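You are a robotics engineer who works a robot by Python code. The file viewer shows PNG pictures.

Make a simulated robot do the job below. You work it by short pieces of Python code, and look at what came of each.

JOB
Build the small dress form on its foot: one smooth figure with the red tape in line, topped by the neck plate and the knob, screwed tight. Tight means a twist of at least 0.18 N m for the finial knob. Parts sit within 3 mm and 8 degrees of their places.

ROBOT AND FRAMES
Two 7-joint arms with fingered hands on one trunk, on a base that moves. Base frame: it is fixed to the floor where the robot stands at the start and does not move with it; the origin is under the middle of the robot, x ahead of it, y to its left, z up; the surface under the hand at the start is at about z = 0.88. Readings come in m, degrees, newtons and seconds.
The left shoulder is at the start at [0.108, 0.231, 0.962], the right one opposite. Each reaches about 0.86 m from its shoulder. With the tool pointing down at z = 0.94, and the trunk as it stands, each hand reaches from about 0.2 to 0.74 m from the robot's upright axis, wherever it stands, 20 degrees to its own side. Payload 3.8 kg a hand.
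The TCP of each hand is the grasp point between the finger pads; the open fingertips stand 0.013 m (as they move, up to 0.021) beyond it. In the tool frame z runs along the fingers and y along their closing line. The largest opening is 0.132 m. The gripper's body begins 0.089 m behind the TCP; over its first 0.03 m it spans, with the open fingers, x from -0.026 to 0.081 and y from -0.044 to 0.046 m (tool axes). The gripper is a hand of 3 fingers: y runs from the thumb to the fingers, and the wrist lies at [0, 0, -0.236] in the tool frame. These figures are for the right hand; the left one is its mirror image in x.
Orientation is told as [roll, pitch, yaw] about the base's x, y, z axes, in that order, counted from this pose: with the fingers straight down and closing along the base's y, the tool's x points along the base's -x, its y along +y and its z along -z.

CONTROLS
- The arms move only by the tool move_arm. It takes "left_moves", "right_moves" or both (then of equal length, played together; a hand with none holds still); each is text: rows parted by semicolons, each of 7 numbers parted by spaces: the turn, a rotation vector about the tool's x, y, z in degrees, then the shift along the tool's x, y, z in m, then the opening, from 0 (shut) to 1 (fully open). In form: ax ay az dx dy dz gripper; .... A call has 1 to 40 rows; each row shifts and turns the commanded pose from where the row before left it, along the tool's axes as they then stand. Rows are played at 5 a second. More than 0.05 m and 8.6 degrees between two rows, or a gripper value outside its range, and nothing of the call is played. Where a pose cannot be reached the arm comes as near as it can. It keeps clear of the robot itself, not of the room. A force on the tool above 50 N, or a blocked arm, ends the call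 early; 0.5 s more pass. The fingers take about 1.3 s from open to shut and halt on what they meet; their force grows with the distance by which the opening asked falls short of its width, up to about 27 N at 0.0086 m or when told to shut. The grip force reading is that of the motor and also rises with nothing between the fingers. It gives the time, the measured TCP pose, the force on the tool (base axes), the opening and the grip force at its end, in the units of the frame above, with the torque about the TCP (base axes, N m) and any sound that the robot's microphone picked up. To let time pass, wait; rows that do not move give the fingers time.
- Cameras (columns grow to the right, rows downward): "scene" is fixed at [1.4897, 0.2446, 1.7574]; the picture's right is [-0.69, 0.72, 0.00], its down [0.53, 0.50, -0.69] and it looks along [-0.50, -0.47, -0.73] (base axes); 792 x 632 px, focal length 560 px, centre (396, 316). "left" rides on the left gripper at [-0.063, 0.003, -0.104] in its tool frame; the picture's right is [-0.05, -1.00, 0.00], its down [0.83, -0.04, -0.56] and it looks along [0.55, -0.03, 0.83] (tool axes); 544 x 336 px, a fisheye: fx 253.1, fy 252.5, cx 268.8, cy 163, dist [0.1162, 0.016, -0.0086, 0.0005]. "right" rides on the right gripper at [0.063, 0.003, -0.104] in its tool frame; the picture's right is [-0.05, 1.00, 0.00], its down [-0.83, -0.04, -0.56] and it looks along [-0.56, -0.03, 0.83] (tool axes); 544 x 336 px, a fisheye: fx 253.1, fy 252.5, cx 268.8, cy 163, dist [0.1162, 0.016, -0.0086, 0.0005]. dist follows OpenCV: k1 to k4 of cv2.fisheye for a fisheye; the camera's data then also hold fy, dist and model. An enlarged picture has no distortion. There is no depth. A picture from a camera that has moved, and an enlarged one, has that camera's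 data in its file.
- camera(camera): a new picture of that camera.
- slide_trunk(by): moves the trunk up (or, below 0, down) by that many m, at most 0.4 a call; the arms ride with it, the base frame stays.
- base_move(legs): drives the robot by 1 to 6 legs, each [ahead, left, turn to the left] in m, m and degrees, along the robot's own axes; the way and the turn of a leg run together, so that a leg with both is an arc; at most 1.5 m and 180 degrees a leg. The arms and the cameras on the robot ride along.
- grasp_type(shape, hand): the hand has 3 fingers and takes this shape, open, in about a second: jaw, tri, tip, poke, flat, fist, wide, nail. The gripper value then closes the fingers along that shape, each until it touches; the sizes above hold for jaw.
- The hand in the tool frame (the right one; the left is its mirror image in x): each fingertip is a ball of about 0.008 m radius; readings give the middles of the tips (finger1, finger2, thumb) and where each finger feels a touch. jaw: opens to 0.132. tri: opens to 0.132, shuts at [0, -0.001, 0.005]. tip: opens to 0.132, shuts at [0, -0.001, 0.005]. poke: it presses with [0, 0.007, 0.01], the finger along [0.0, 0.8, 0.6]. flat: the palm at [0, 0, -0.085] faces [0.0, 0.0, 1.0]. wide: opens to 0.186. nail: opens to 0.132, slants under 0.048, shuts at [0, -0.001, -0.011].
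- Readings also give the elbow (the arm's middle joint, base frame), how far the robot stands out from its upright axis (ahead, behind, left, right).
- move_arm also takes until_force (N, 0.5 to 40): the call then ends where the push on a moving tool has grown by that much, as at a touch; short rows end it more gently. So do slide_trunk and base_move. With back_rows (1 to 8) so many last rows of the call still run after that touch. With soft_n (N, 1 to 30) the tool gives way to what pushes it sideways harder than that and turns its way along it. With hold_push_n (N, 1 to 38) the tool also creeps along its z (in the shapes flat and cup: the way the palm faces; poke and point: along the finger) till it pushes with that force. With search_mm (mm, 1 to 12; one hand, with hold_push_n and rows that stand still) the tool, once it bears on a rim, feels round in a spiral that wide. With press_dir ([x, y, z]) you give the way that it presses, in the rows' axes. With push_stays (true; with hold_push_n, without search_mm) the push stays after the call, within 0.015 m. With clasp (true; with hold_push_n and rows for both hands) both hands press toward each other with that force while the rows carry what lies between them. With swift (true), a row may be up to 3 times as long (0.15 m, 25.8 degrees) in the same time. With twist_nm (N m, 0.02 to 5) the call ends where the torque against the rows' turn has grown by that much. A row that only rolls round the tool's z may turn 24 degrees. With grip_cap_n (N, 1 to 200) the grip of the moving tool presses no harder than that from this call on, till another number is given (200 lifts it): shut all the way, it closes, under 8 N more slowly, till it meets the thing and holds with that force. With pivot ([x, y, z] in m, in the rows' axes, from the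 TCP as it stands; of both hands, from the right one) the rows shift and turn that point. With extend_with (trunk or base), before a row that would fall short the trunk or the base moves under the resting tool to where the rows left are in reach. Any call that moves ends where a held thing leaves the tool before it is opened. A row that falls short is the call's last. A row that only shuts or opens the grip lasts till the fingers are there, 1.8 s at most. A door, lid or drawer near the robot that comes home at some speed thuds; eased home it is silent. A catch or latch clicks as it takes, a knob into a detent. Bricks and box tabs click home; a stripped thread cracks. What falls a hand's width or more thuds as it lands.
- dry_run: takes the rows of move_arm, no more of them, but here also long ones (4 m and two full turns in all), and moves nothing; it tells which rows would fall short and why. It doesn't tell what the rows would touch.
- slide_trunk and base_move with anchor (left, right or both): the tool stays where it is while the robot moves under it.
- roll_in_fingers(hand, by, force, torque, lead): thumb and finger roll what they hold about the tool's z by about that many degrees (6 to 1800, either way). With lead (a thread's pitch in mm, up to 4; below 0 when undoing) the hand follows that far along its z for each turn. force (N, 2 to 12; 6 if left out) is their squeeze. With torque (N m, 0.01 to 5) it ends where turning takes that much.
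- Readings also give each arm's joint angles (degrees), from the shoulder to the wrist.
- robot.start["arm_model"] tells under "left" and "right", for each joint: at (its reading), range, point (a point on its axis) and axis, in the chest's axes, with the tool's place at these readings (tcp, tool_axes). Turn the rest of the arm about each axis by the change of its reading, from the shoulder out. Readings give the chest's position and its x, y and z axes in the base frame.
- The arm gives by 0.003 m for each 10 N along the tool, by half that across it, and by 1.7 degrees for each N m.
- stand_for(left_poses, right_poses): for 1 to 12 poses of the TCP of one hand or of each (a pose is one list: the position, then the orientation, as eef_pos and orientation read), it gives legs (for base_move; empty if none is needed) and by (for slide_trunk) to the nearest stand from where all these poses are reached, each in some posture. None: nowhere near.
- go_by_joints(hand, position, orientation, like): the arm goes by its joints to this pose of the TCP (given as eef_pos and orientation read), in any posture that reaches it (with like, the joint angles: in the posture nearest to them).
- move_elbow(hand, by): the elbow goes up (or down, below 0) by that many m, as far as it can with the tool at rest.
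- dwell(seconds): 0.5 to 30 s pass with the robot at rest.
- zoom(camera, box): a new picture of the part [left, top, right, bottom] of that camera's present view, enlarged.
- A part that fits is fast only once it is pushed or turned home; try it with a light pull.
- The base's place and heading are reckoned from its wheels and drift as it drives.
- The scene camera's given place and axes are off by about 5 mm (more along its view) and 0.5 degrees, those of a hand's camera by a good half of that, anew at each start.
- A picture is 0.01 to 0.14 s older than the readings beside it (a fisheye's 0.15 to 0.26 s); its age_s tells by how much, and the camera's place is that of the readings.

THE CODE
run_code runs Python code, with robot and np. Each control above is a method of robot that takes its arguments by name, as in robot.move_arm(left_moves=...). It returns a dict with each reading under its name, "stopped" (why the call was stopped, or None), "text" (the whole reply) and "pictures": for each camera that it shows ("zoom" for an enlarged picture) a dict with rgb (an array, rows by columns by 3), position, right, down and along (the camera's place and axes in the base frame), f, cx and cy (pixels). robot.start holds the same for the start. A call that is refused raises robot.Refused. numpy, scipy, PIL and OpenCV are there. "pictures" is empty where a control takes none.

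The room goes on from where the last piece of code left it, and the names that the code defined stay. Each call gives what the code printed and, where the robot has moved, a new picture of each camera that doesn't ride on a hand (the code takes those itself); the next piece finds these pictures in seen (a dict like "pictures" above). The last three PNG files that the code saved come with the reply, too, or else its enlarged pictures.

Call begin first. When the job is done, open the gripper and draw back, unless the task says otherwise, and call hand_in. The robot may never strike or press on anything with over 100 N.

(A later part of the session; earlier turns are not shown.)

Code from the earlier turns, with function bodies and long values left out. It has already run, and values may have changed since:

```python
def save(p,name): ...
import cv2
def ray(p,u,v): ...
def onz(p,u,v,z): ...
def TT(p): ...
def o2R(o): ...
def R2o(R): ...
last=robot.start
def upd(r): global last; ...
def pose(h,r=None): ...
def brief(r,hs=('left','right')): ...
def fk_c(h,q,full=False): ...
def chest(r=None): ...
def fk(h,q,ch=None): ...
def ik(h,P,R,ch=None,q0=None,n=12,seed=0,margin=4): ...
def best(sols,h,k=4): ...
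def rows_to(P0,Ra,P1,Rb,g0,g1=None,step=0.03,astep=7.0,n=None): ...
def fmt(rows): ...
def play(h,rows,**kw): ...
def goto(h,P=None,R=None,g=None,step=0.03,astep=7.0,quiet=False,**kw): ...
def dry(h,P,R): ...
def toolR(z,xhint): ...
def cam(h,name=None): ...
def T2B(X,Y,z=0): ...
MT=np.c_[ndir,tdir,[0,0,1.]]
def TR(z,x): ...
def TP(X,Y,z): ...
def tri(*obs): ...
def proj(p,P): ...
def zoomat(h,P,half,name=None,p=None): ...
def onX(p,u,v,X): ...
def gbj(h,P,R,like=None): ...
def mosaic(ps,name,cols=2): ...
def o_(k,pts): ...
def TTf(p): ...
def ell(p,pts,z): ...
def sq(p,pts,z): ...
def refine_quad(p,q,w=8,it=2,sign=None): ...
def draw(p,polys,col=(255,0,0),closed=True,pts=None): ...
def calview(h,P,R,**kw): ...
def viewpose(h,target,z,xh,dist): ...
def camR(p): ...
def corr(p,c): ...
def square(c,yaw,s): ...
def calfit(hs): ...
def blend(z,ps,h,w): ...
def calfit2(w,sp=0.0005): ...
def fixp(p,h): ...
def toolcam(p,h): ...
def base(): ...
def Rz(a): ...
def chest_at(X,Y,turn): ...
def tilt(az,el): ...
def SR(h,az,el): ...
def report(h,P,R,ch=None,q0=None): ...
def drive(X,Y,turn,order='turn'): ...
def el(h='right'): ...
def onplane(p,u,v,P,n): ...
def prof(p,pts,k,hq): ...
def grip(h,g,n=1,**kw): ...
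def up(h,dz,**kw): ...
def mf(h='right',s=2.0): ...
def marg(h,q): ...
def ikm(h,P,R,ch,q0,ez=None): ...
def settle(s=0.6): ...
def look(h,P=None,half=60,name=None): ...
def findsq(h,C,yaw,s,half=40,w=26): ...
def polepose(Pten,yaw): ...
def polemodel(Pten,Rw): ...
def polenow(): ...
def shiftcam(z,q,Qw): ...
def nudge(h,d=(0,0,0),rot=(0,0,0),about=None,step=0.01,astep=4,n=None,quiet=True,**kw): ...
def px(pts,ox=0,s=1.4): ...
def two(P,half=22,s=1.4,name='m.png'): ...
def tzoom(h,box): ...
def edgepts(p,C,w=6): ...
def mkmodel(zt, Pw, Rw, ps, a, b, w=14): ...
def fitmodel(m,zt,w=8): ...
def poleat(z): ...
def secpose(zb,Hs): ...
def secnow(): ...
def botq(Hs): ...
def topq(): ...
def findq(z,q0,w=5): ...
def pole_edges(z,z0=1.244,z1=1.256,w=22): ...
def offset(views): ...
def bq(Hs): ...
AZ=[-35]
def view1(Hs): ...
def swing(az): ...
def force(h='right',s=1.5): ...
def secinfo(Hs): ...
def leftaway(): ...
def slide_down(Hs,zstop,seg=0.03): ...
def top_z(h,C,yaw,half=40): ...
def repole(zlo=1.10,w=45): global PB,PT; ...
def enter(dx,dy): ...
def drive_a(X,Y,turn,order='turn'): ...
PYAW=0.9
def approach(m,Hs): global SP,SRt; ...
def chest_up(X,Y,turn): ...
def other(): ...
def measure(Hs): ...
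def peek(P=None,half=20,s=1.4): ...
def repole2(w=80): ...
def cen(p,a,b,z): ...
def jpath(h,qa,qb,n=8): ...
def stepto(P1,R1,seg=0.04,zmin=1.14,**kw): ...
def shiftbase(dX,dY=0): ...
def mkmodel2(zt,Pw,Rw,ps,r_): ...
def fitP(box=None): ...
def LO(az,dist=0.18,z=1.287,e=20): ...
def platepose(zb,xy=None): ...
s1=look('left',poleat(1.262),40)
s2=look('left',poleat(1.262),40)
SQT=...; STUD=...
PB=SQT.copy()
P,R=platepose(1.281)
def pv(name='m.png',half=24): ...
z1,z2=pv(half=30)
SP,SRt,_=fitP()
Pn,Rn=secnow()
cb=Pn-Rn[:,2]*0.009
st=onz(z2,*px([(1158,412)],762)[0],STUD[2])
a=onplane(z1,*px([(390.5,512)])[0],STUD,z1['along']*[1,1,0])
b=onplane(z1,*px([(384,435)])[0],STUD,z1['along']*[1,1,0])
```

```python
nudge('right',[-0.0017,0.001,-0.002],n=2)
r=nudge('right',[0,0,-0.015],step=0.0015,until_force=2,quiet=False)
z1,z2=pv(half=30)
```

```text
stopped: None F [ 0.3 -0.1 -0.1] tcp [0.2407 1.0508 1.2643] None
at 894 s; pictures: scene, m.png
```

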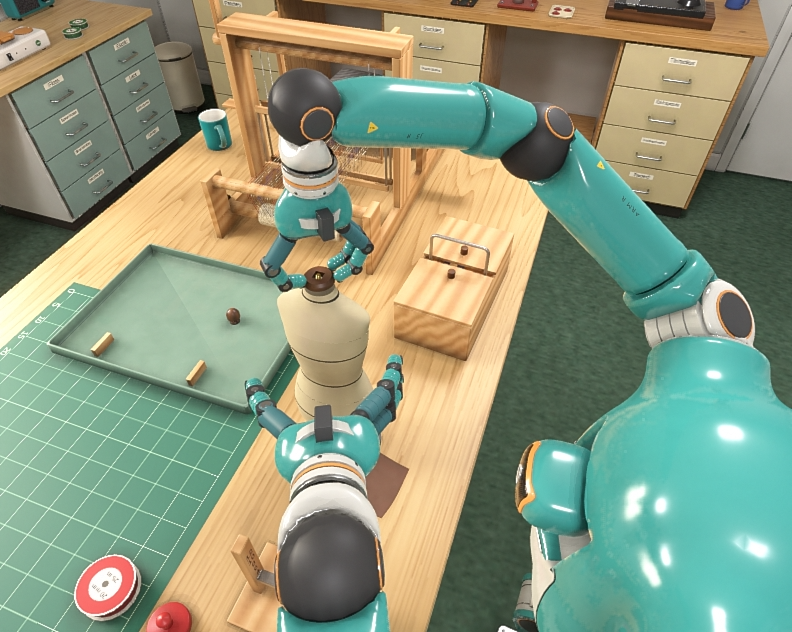

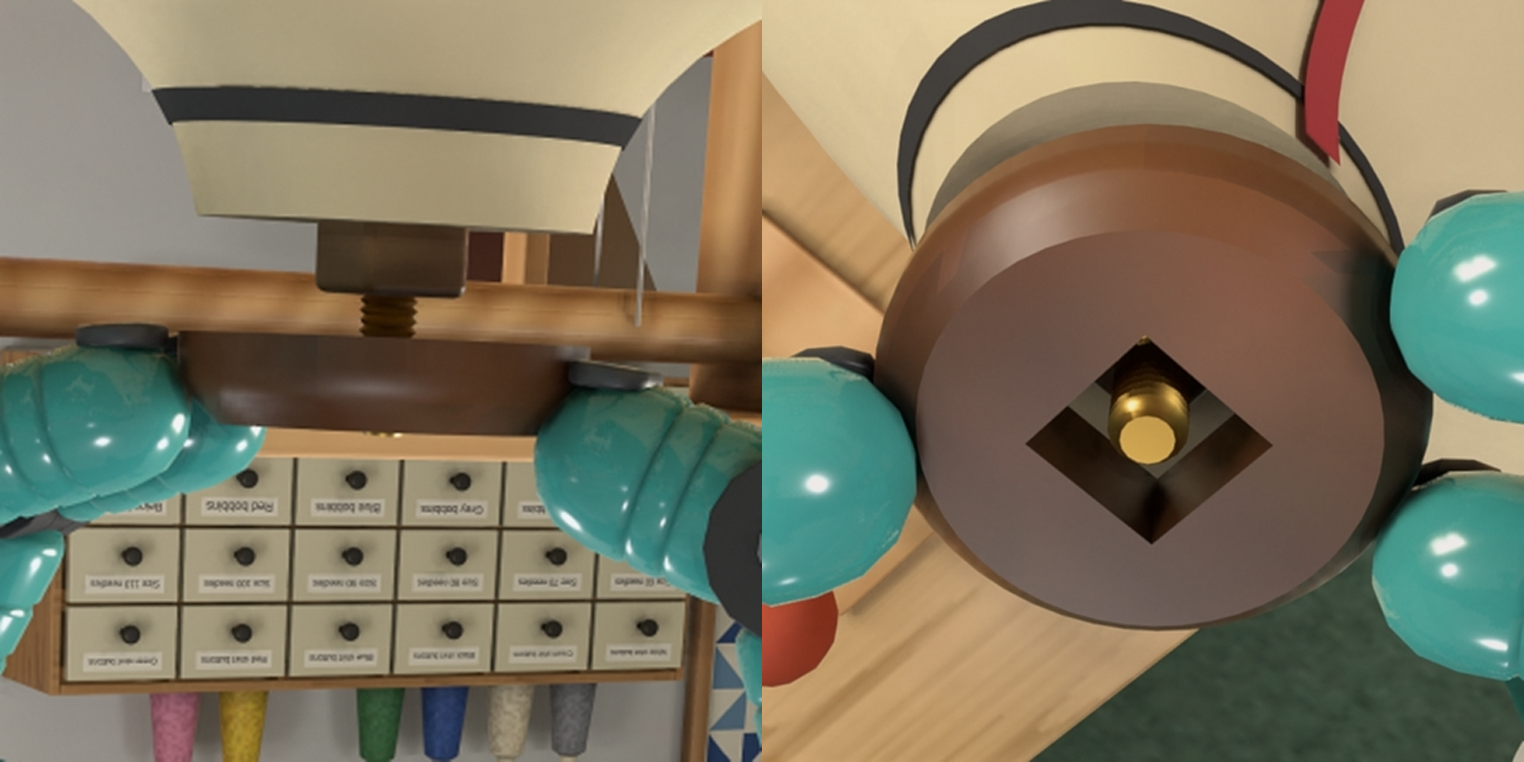

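```python
nudge('right',[0.0006,-0.0004,-0.0015],n=2)
za,zb=pv(name='m0.png',half=30)
r=nudge('right',[0,0,-0.007],step=0.0007,until_force=2,quiet=False); print(force().round(2))
z1,z2=pv(half=30)
```

```text
stopped: None F [-0.7  1.  -0.6] tcp [0.2411 1.0495 1.2553] None
[-0.33  0.32  0.09]
at 899 s; pictures: scene, m0.png, m.png
```

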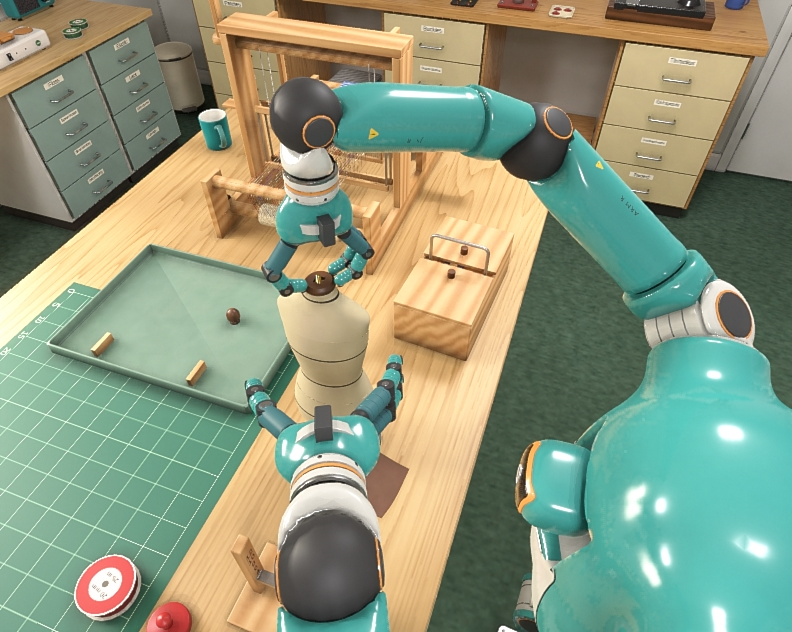

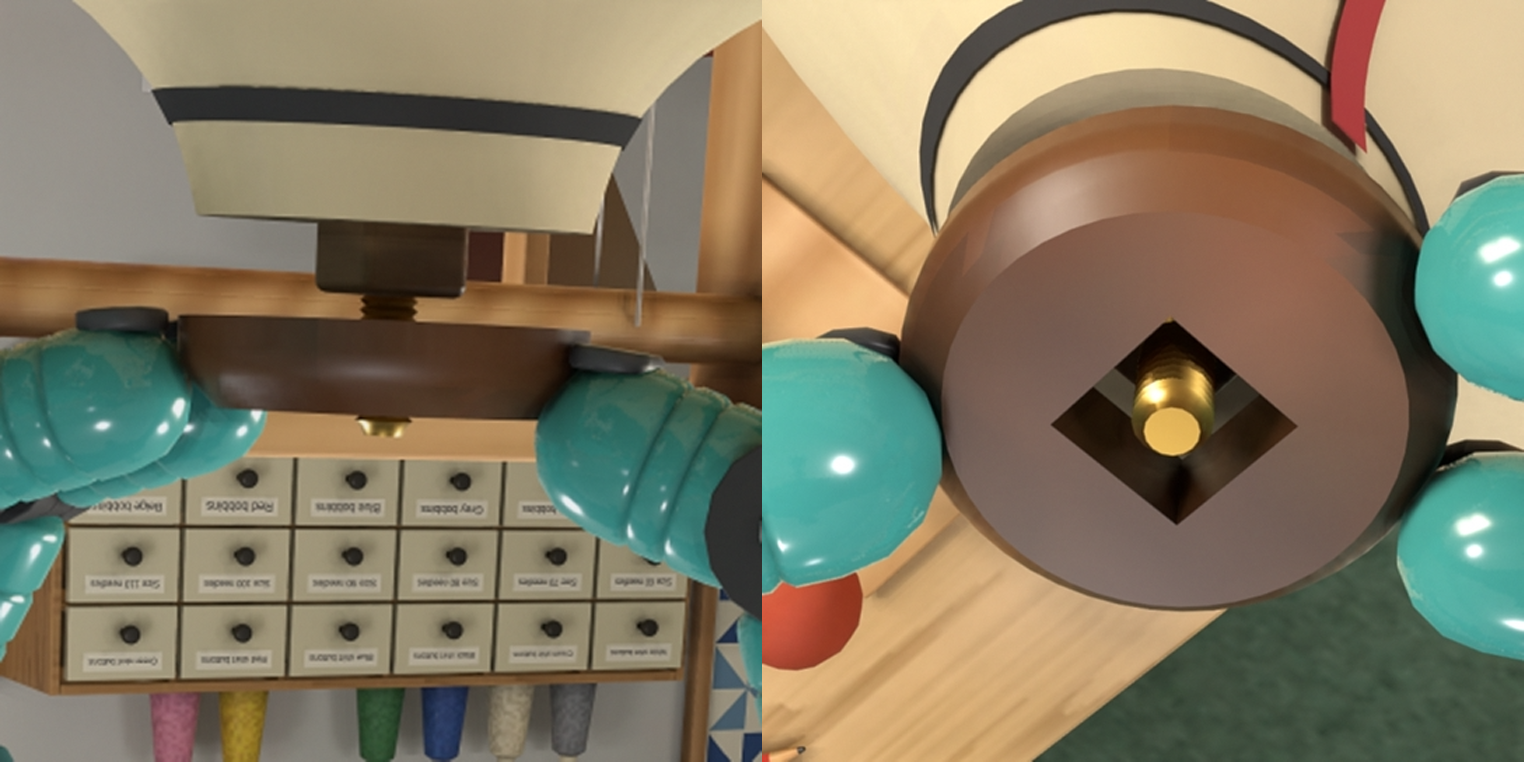

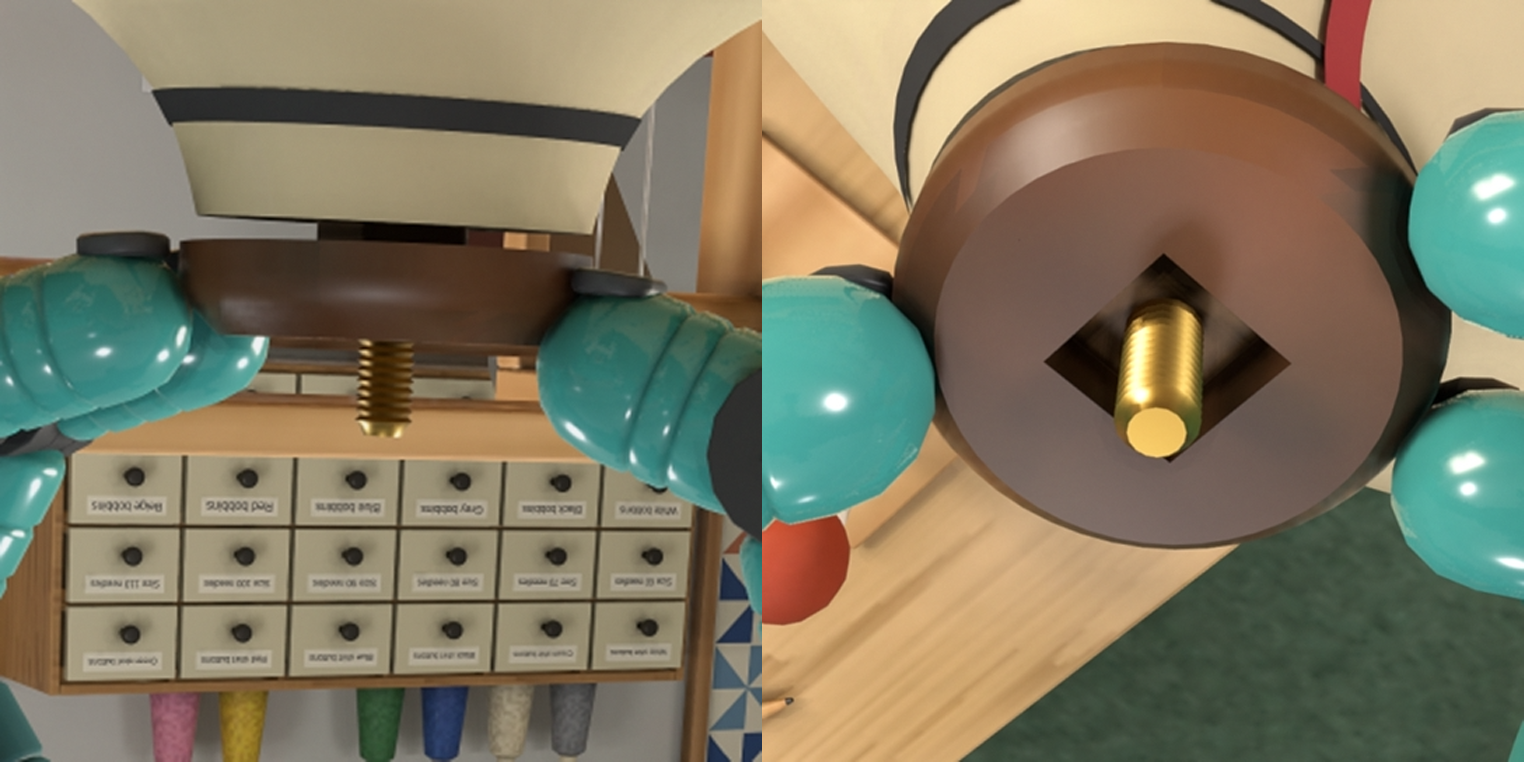

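```python
import inspect
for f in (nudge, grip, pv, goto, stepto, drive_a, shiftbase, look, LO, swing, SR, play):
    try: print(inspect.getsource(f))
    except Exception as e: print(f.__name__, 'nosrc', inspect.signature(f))
print(last['text'])
pv('a',30)
```

```text
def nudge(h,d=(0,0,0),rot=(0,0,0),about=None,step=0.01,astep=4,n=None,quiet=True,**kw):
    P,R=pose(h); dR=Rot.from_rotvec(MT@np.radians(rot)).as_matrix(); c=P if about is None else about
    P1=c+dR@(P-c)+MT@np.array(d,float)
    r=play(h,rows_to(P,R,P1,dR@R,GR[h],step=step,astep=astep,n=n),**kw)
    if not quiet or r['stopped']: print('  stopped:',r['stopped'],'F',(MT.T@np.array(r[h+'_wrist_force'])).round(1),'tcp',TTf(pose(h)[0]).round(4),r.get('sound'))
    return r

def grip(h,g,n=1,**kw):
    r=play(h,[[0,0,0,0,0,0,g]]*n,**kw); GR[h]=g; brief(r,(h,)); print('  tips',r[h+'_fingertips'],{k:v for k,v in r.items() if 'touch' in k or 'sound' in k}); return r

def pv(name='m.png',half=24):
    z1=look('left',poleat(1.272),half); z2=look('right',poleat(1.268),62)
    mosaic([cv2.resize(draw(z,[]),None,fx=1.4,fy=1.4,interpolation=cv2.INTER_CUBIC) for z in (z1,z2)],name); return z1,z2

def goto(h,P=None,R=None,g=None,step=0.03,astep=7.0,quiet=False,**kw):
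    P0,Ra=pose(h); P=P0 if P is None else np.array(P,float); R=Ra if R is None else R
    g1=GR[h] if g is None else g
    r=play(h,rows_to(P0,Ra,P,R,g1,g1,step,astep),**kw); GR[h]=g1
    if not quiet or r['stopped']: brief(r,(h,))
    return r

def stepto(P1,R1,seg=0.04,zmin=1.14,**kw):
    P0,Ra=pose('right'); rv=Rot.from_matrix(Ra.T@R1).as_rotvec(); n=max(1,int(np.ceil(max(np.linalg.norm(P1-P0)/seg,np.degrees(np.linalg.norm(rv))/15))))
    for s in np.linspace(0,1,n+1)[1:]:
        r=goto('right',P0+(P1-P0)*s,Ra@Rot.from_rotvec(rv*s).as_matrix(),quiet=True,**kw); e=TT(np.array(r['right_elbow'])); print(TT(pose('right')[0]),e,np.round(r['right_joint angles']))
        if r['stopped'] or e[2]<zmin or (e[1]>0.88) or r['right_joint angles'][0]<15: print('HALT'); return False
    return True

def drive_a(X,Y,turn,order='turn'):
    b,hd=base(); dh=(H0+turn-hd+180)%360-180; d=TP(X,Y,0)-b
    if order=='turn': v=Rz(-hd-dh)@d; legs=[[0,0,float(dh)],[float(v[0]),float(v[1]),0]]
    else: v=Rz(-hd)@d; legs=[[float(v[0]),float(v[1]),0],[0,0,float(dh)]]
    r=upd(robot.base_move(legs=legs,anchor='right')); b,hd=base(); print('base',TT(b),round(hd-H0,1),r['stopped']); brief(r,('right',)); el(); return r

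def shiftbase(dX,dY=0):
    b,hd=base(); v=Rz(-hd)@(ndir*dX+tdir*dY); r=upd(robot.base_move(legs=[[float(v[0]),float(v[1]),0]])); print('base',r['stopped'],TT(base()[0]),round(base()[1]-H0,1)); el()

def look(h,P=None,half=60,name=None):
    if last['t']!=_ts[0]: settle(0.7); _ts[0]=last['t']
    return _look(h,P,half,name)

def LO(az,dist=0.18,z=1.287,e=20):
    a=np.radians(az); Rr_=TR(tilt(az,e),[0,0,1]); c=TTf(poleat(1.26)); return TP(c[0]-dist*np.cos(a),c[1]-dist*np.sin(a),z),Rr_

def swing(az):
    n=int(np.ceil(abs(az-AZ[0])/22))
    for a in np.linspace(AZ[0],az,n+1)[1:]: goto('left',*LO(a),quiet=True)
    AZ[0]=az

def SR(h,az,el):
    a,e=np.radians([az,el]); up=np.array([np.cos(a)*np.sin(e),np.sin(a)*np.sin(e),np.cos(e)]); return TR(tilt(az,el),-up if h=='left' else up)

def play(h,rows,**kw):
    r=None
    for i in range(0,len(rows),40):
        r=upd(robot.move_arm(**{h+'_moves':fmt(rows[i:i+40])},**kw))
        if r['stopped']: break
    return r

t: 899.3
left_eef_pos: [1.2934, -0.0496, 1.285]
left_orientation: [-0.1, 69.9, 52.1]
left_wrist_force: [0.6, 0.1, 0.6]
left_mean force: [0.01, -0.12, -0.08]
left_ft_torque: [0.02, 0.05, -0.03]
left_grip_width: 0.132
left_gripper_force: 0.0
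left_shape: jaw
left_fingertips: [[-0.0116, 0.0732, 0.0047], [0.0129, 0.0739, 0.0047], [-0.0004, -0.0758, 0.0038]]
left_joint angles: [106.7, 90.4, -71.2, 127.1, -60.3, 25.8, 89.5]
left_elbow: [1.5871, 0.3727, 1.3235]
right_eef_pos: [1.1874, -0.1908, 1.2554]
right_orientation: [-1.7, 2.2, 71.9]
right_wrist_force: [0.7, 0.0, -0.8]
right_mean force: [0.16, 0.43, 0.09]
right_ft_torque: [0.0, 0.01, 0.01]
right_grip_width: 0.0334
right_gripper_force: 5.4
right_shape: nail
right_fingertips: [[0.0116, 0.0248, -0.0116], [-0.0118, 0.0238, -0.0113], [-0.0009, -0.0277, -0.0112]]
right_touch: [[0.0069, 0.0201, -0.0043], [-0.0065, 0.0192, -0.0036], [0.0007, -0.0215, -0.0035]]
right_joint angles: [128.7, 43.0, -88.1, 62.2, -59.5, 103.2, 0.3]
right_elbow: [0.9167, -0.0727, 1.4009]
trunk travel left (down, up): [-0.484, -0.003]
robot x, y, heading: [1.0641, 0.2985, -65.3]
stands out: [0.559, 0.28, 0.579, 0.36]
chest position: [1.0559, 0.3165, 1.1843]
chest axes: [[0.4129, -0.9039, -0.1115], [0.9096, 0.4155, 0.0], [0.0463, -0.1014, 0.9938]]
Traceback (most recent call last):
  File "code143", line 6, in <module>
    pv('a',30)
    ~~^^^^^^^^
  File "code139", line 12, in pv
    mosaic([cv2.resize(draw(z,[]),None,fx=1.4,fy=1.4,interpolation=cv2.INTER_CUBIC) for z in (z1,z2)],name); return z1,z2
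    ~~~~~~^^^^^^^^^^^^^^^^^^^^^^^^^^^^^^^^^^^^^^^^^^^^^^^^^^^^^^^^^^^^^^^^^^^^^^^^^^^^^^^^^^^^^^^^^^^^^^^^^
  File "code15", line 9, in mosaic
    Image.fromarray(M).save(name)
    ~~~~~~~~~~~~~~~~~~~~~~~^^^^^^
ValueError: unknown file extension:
at 899 s; pictures: 1130_zoom.png, 1132_zoom.png
```

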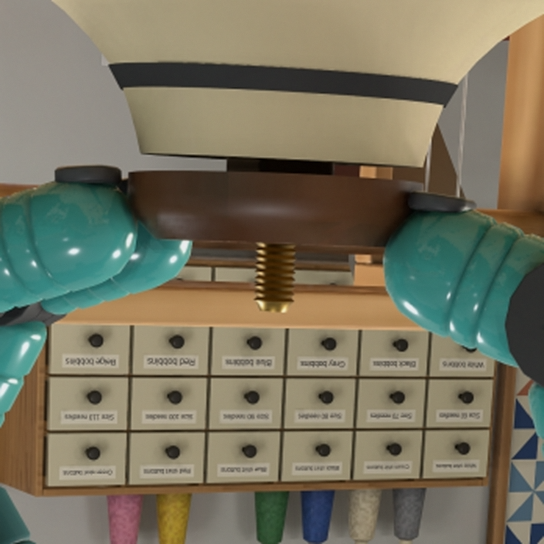

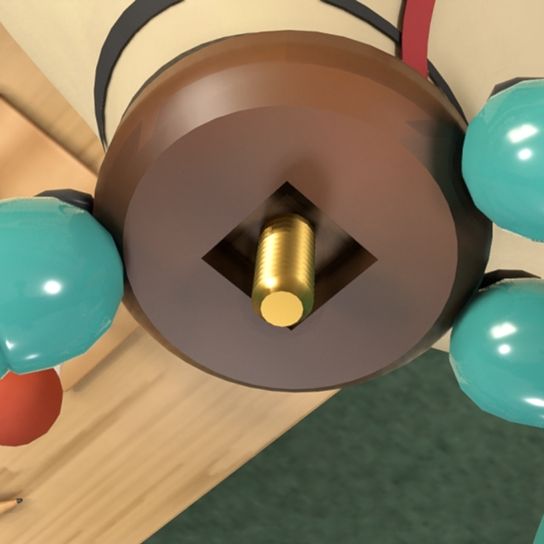

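```python
r=nudge('right',(0,0,-0.003),step=0.001,quiet=False,until_force=2.5)
print(force())
pv('a.png',30)
```

```text
stopped: None F [-1.5  0.3  1.4] tcp [0.2416 1.0495 1.2531] None
[-0.71179676  0.12548059  1.8       ]
at 902 s; pictures: scene, a.png
```

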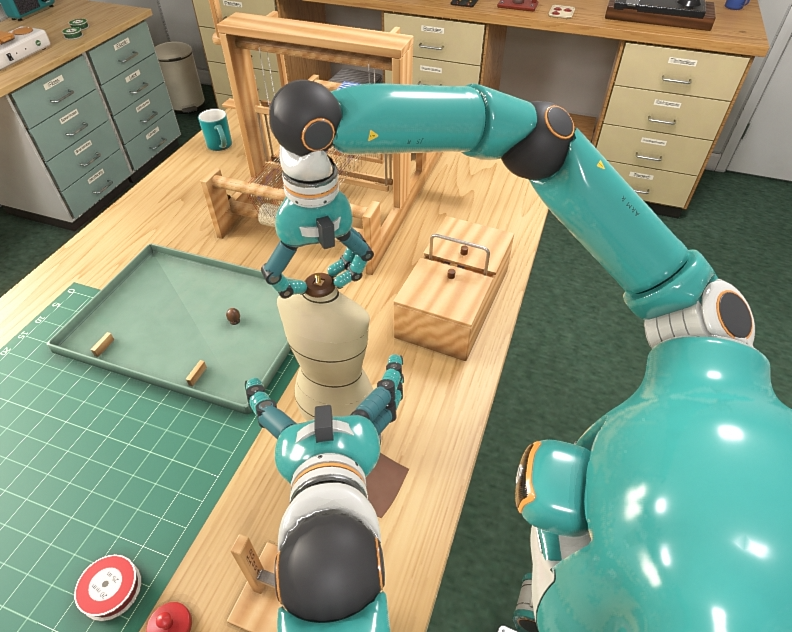

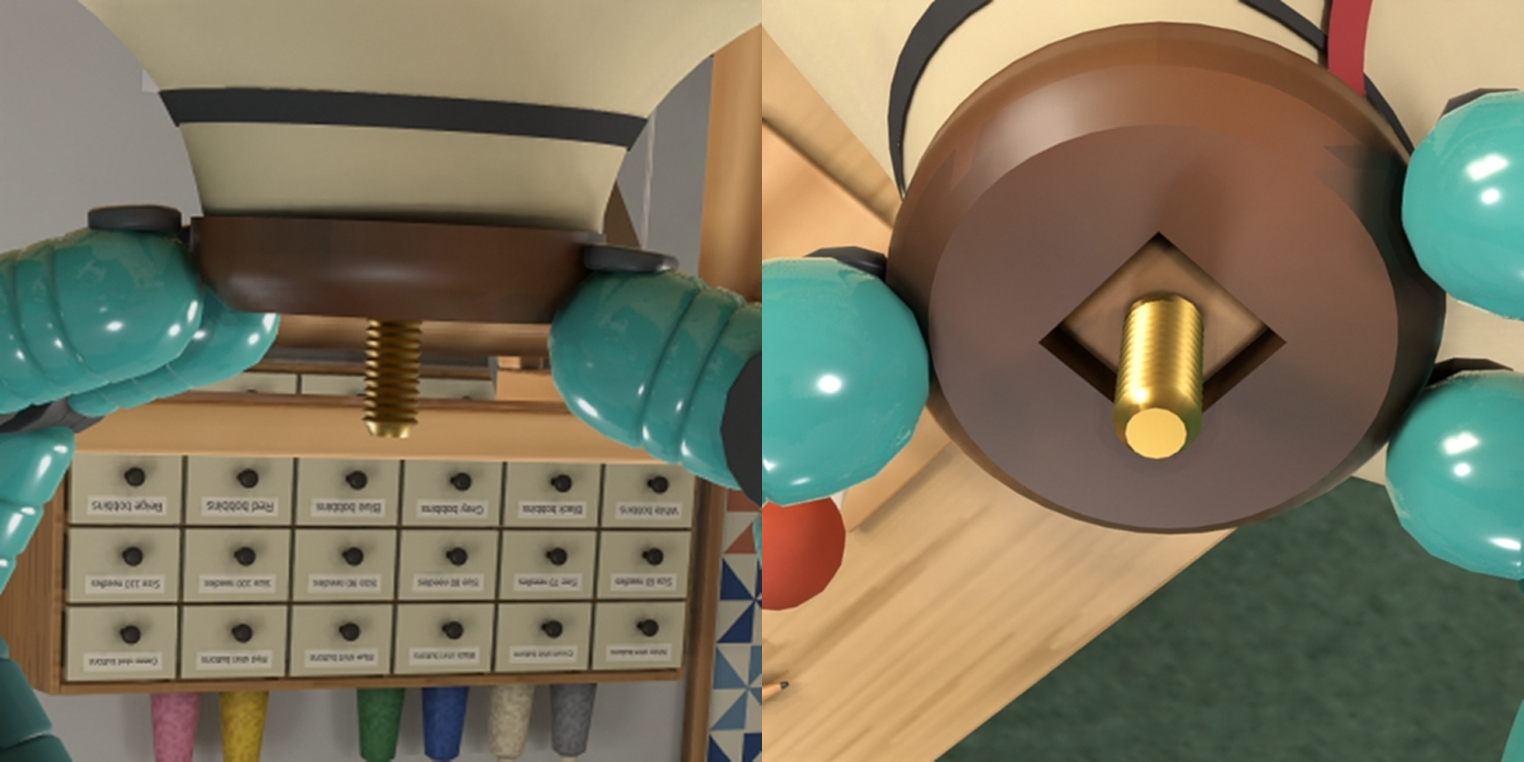

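```python
r=grip('right',0.32)
r=grip('right',0.40)
print(force())
pv('a.png',30)
```

```text
t 902.9 stopped None
  right [1.1884, -0.1923, 1.253] [-1.7, 2.3, 71.9] F [-0.2, 0.5, -0.2] T [-0.02, -0.02, 0.03] w 0.0409 gf 0.1 q [129.4, 43.0, -90.1, 62.5, -58.3, 102.0, 0.0]
  tips [[0.0123, 0.0288, -0.0101], [-0.0121, 0.0295, -0.011], [-0.0006, -0.0303, -0.0121]] {}
t 903.5 stopped None
  right [1.1884, -0.1923, 1.253] [-1.8, 2.2, 71.9] F [0.0, 0.3, 0.7] T [0.02, -0.02, -0.04] w 0.0508 gf 0.1 q [129.4, 43.0, -90.1, 62.5, -58.3, 102.0, 0.0]
  tips [[0.0117, 0.0333, -0.0076], [-0.0122, 0.0341, -0.0082], [-0.0003, -0.0351, -0.0085]] {}
[ 0.02239855 -0.11999294 -0.09      ]
at 905 s; pictures: scene, a.png
```

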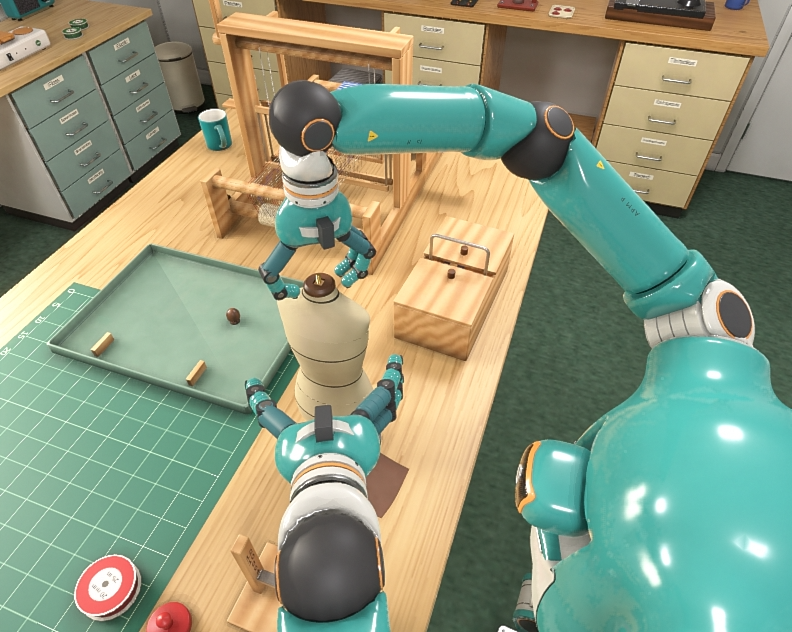

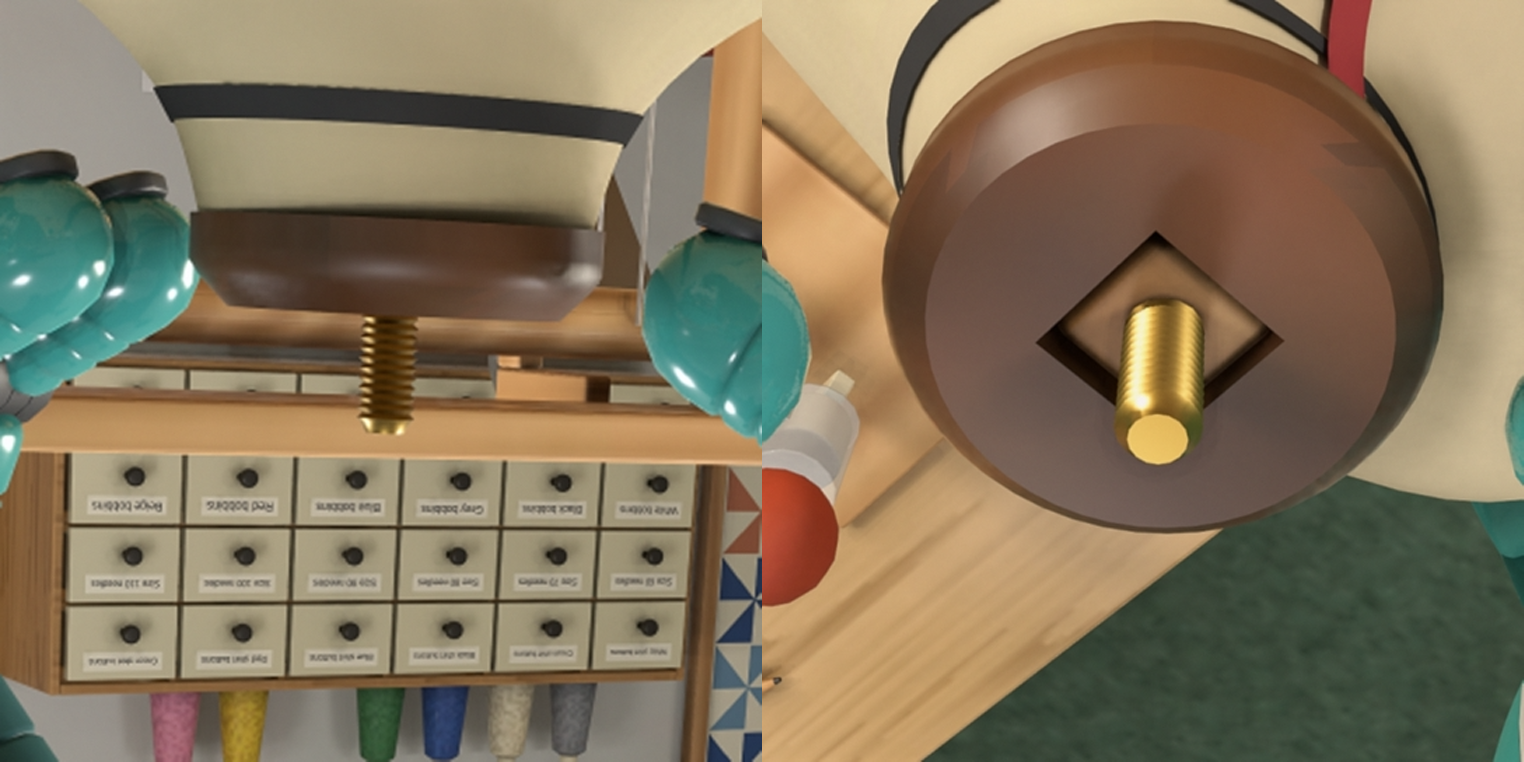

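```python
r=grip('right',0.5)
r=nudge('right',(0,0,0.055),step=0.01,quiet=False)
el()
print(dry('right',TP(0.27,0.9,1.30),pose('right')[1]))
pv('a.png',40)
```

```text
t 906.1 stopped None
  right [1.1884, -0.1923, 1.253] [-1.7, 2.2, 71.9] F [0.4, 0.0, -0.5] T [-0.04, 0.0, -0.02] w 0.066 gf 0.1 q [129.4, 43.0, -90.1, 62.5, -58.3, 102.0, 0.0]
  tips [[0.0124, 0.0414, 0.0016], [-0.0114, 0.0409, 0.0011], [-0.0004, -0.0411, 0.0]] {}
  stopped: None F [ 0.9  0.8 -0.3] tcp [0.2408 1.0502 1.3092] None
  elbow [0.014 0.885 1.416] tcp [0.2408 1.0502 1.3092]
every row is in reach
right fingertips at the last pose, as now bent (base frame): [[1.021, -0.28, 1.295], [1.028, -0.258, 1.294], [1.104, -0.295, 1.298]]
at 908 s; pictures: scene, a.png
```

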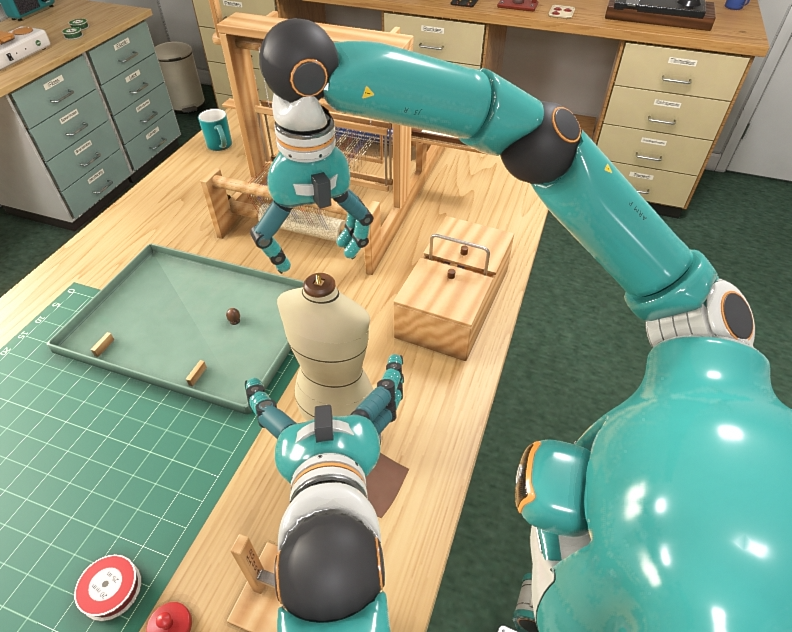

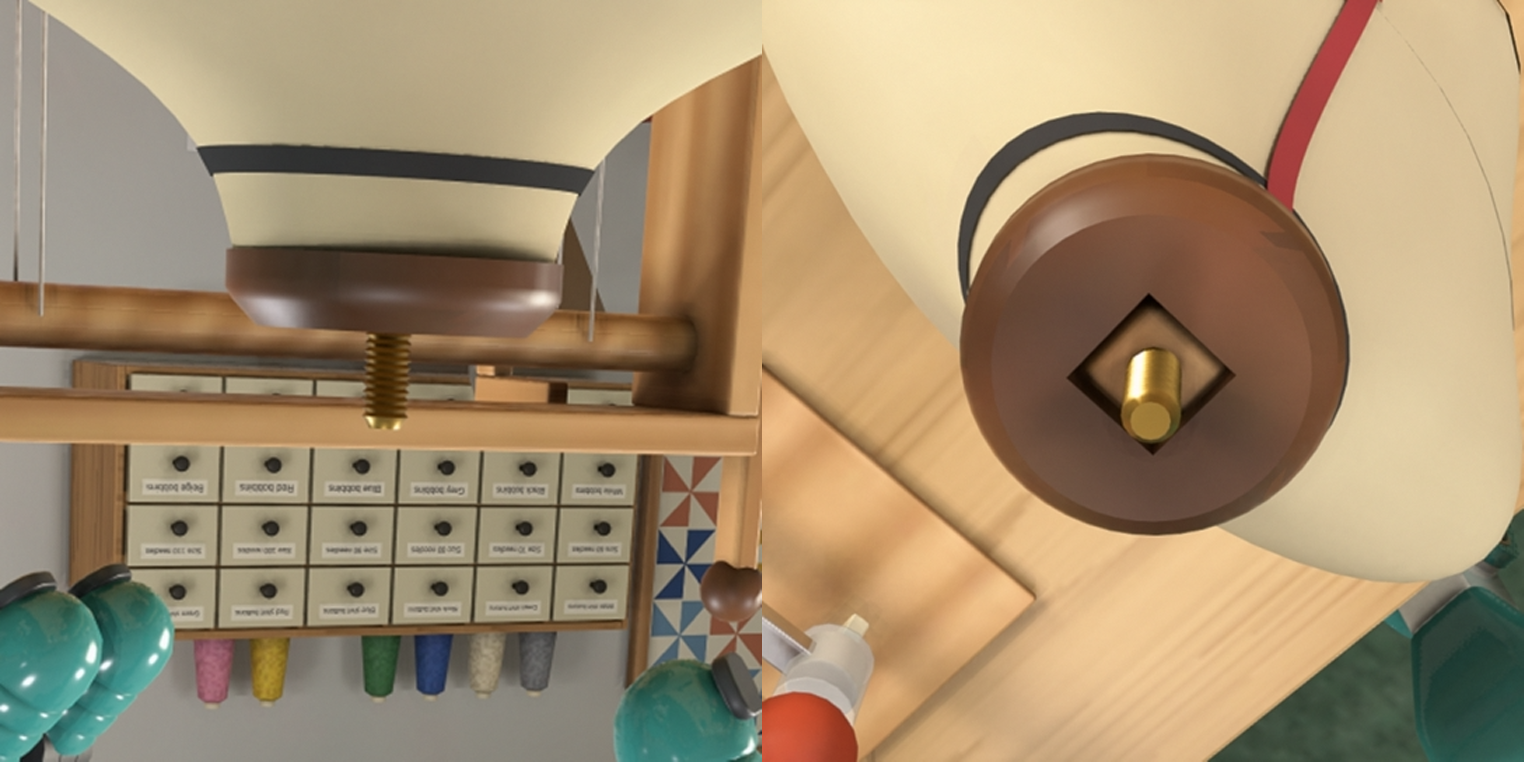

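```python
goto('right',TP(0.26,0.9,1.30),pose('right')[1]); el()
Rn=SR('right',-75,90)
print(dry('right',TP(0.27,0.86,1.17),Rn))
report('right',TP(0.27,0.86,1.17),Rn)
```

```text
t 910.1 stopped None
  right [1.0607, -0.2701, 1.2978] [-1.9, 2.1, 71.9] F [0.4, -0.2, -0.1] T [0.06, -0.05, 0.02] w 0.0661 gf 0.0 q [128.6, 53.9, -90.0, 52.4, -64.2, 111.5, -19.4]
  elbow [0.003 0.794 1.401] tcp [0.261  0.9013 1.2978]
every row is in reach
right fingertips at the last pose, as now bent (base frame): [[0.99, -0.272, 1.168], [1.009, -0.257, 1.168], [1.052, -0.329, 1.169]]
 err 0.0 0.0 [119.  63. -96.  70. -64.  97.  15.] sh [-0.234  0.905  1.209] el [0.002 0.738 1.355] wr [0.27  0.86  1.406]
at 910 s; pictures: scene
```

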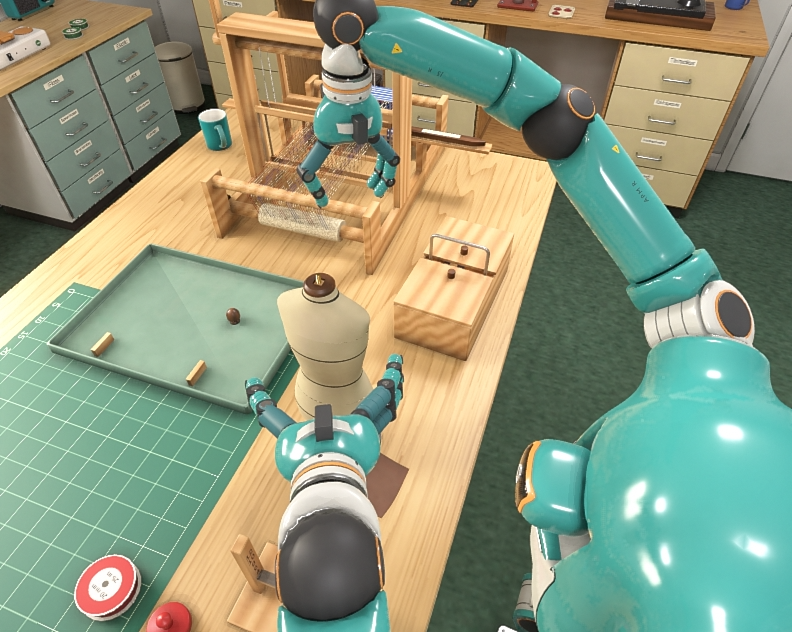

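```python
goto('right',TP(0.26,0.86,1.17),SR('right',-82,90)); el()
p=look('right',name='a.png')
z=look('right',poleat(1.10),110,name='b.png')
```

```text
t 911.8 stopped None
  right [1.0202, -0.288, 1.1697] [-0.2, 0.0, 32.1] F [0.1, -0.4, 0.0] T [-0.01, -0.02, -0.02] w 0.0661 gf 0.0 q [119.6, 64.9, -97.3, 72.7, -62.6, 96.1, 22.7]
  elbow [-0.008  0.729  1.362] tcp [0.2605 0.857  1.1697]
at 912 s; pictures: scene, a.png, b.png
```

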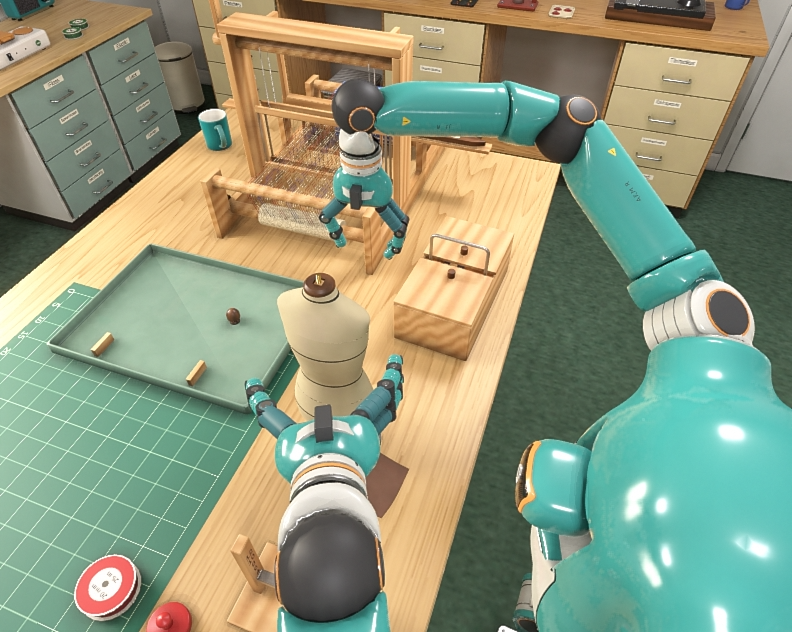

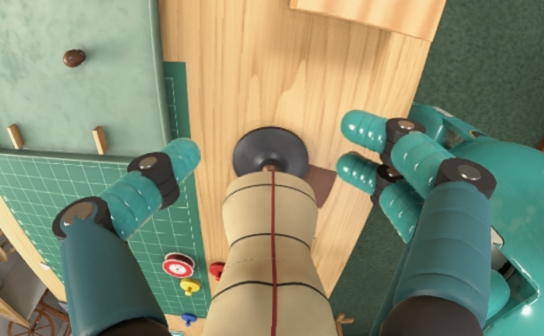

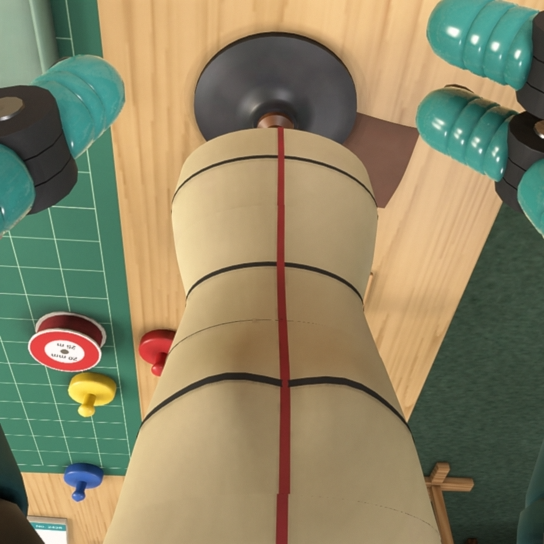

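```python
K=onz(p,74,59,0.903); print('knob',TTf(K))
for st in [(-0.24,0.87,60),(-0.24,0.9,65),(-0.24,0.9,70),(-0.25,0.88,55)]:
    ch=chest_at(*st)
    for az in (-60,-20,20,60):
        print(st,az,end=' '); report('right',TP(0.567,0.873,0.908),SR('right',az,90),ch)
```

```text
knob [0.56792006 0.87104569 0.903     ]
(-0.24, 0.87, 60) -60  err 0.0 0.0 [  81.   84. -111.   42.  -50.   71.   -4.] sh [-0.023  0.774  1.193] el [0.299 0.766 1.225] wr [0.567 0.873 1.144]
(-0.24, 0.87, 60) -20  err 0.0 0.0 [  80.   84. -108.   42.  -52.   71.  -43.] sh [-0.023  0.774  1.192] el [0.299 0.765 1.223] wr [0.567 0.873 1.144]
(-0.24, 0.87, 60) 20  err 0.0 0.0 [  79.   85. -106.   42.  -53.   72.  -83.] sh [-0.023  0.774  1.192] el [0.3   0.763 1.221] wr [0.567 0.873 1.144]
(-0.24, 0.87, 60) 60  err 0.0 0.0 [  78.   85. -103.   42.  -55.   72. -123.] sh [-0.023  0.774  1.192] el [0.3   0.762 1.219] wr [0.567 0.873 1.144]
(-0.24, 0.9, 65) -60  err 0.0 0.0 [  83.   95. -121.   50.  -44.   66.   -7.] sh [-0.015  0.824  1.194] el [0.301 0.783 1.248] wr [0.567 0.873 1.144]
(-0.24, 0.9, 65) -20  err 0.0 0.0 [  82.   96. -119.   50.  -45.   66.  -47.] sh [-0.015  0.823  1.193] el [0.301 0.782 1.247] wr [0.567 0.873 1.144]
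(-0.24, 0.9, 65) 20  err 0.0 0.0 [  80.   96. -117.   50.  -46.   66.  -86.] sh [-0.015  0.823  1.193] el [0.301 0.78  1.246] wr [0.567 0.873 1.144]
(-0.24, 0.9, 65) 60  err 0.0 0.0 [  79.   96. -115.   50.  -47.   66. -126.] sh [-0.015  0.823  1.192] el [0.301 0.779 1.244] wr [0.567 0.873 1.144]
(-0.24, 0.9, 70) -60  err 0.0 0.0 [  86.  102. -129.   54.  -41.   63.   -9.] sh [-0.01   0.844  1.194] el [0.303 0.793 1.26 ] wr [0.567 0.873 1.144]
(-0.24, 0.9, 70) -20  err 0.0 0.0 [  85.  102. -128.   54.  -41.   63.  -49.] sh [-0.01   0.844  1.194] el [0.303 0.792 1.26 ] wr [0.567 0.873 1.144]
(-0.24, 0.9, 70) 20  err 0.0 0.0 [  83.  103. -126.   54.  -42.   63.  -89.] sh [-0.01   0.843  1.194] el [0.303 0.791 1.259] wr [0.567 0.873 1.144]
(-0.24, 0.9, 70) 60  err 0.0 0.0 [  82.  103. -124.   54.  -42.   63. -129.] sh [-0.009  0.843  1.193] el [0.303 0.79  1.258] wr [0.567 0.873 1.144]
(-0.25, 0.88, 55) -60  err 0.0 0.0 [  77.   70. -100.   22.  -55.   79.  -11.] sh [-0.042  0.765  1.192] el [0.28  0.799 1.184] wr [0.567 0.873 1.144]
(-0.25, 0.88, 55) -20  err 0.0 0.0 [ 77.  70. -99.  22. -56.  79. -51.] sh [-0.042  0.765  1.191] el [0.28  0.798 1.183] wr [0.567 0.873 1.144]
(-0.25, 0.88, 55) 20  err 0.0 0.0 [ 77.  70. -97.  22. -57.  79. -90.] sh [-0.042  0.765  1.191] el [0.28  0.798 1.183] wr [0.567 0.873 1.144]
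(-0.25, 0.88, 55) 60  err 0.0 0.0 [  76.   70.  -96.   22.  -58.   80. -130.] sh [-0.042  0.765  1.191] el [0.28  0.797 1.182] wr [0.567 0.873 1.144]
at 912 s; pictures: none, as the robot has not moved
```

```python
goto('left',*LO(-65,dist=0.30,z=1.27),quiet=True)
goto('left',*LO(-80,dist=0.38,z=1.24)); el('left')
def leftpts(st):
    ch=chest_at(*st); P,R,pts=fk('left',last['left_joint angles'],ch)
    return dict(el=pts[3],wr=pts[5],tcp=P,f1=P+R@np.array([0,0.085,0.013]),f2=P+R@np.array([0,-0.085,0.013]))
def chk(route):
    for a,b in zip(route[:-1],route[1:]):
        for s in np.linspace(0,1,4):
            st=np.array(a)+(np.array(b)-np.array(a))*s; L=leftpts(st)
            d=min(np.linalg.norm((v-poleat(1.2))[:2]) for v in L.values())
            print(st.round(2),'d',round(d,3),{k:TT(v).round(2).tolist() for k,v in L.items()})
chk([(-0.255,1.14,0),(-0.27,1.14,22),(-0.27,0.88,22),(-0.27,0.88,62)])
for st in [(-0.27,1.14,22),(-0.27,1.0,22),(-0.27,0.88,22),(-0.27,0.88,40)]:
    print(st,end=''); report('right',TP(0.3,0.85,1.15),SR('right',-60,90),chest_at(*st))
```

```text
t 915.4 stopped None
  left [1.5031, 0.0236, 1.2418] [0.2, 70.4, 34.2] F [0.2, -0.2, 0.2] T [-0.02, -0.02, -0.03] w 0.132 gf 0.1 q [82.0, 99.6, -67.5, 91.0, -7.5, 71.8, 13.1]
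  elbow [-0.155  1.678  1.285] tcp [0.1764 1.4255 1.2418]
[-0.26  1.14  0.  ] d 0.38 {'el': [-0.15, 1.68, 1.28], 'wr': [0.15, 1.65, 1.31], 'tcp': [0.18, 1.43, 1.23], 'f1': [0.1, 1.4, 1.22], 'f2': [0.27, 1.43, 1.22]}
[-0.26  1.14  7.33] d 0.436 {'el': [-0.22, 1.69, 1.28], 'wr': [0.07, 1.7, 1.31], 'tcp': [0.14, 1.48, 1.23], 'f1': [0.06, 1.44, 1.22], 'f2': [0.22, 1.5, 1.22]}
[-0.26  1.14 14.67] d 0.491 {'el': [-0.3, 1.69, 1.28], 'wr': [-0.0, 1.73, 1.31], 'tcp': [0.08, 1.53, 1.23], 'f1': [0.01, 1.48, 1.22], 'f2': [0.17, 1.55, 1.22]}
[-0.27  1.14 22.  ] d 0.544 {'el': [-0.37, 1.68, 1.28], 'wr': [-0.09, 1.76, 1.31], 'tcp': [0.03, 1.57, 1.23], 'f1': [-0.04, 1.52, 1.22], 'f2': [0.11, 1.61, 1.22]}
[-0.27  1.14 22.  ] d 0.544 {'el': [-0.37, 1.68, 1.28], 'wr': [-0.09, 1.76, 1.31], 'tcp': [0.03, 1.57, 1.23], 'f1': [-0.04, 1.52, 1.22], 'f2': [0.11, 1.61, 1.22]}
[-0.27  1.05 22.  ] d 0.472 {'el': [-0.37, 1.6, 1.28], 'wr': [-0.09, 1.68, 1.31], 'tcp': [0.03, 1.48, 1.23], 'f1': [-0.04, 1.43, 1.22], 'f2': [0.11, 1.52, 1.22]}
[-0.27  0.97 22.  ] d 0.406 {'el': [-0.37, 1.51, 1.28], 'wr': [-0.09, 1.59, 1.31], 'tcp': [0.03, 1.4, 1.23], 'f1': [-0.04, 1.34, 1.22], 'f2': [0.11, 1.43, 1.22]}
[-0.27  0.88 22.  ] d 0.325 {'el': [-0.37, 1.42, 1.28], 'wr': [-0.09, 1.5, 1.31], 'tcp': [0.03, 1.31, 1.23], 'f1': [-0.04, 1.26, 1.22], 'f2': [0.11, 1.35, 1.22]}
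[-0.27  0.88 22.  ] d 0.325 {'el': [-0.37, 1.42, 1.28], 'wr': [-0.09, 1.5, 1.31], 'tcp': [0.03, 1.31, 1.23], 'f1': [-0.04, 1.26, 1.22], 'f2': [0.11, 1.35, 1.22]}
[-0.27  0.88 35.33] d 0.448 {'el': [-0.5, 1.38, 1.28], 'wr': [-0.24, 1.53, 1.31], 'tcp': [-0.08, 1.37, 1.23], 'f1': [-0.13, 1.3, 1.22], 'f2': [-0.01, 1.42, 1.22]}
[-0.27  0.88 48.67] d 0.546 {'el': [-0.61, 1.32, 1.28], 'wr': [-0.39, 1.52, 1.31], 'tcp': [-0.2, 1.4, 1.23], 'f1': [-0.23, 1.32, 1.22], 'f2': [-0.14, 1.46, 1.22]}
[-0.27  0.88 62.  ] d 0.636 {'el': [-0.7, 1.23, 1.28], 'wr': [-0.53, 1.47, 1.31], 'tcp': [-0.32, 1.4, 1.23], 'f1': [-0.34, 1.32, 1.22], 'f2': [-0.28, 1.48, 1.22]}
(-0.27, 1.14, 22) err 0.0 0.0 [ 121.   95. -101.   84.  -69.   99.    4.] sh [-0.16   0.934  1.206] el [0.041 0.712 1.327] wr [0.3   0.85  1.386]
(-0.27, 1.0, 22) err 0.0 0.0 [121.  80. -99.  85. -65.  95.  20.] sh [-0.16   0.794  1.206] el [0.089 0.642 1.346] wr [0.3   0.85  1.386]
(-0.27, 0.88, 22) err 0.0 0.0 [120.  62. -96.  76. -63.  94.  28.] sh [-0.16   0.674  1.206] el [0.122 0.612 1.353] wr [0.3   0.85  1.386]
(-0.27, 0.88, 40) err 0.0 0.0 [ 123.   91. -100.   96.  -66.   97.   38.] sh [-0.102  0.718  1.207] el [0.163 0.588 1.338] wr [0.3   0.85  1.386]
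at 915 s; pictures: scene
```

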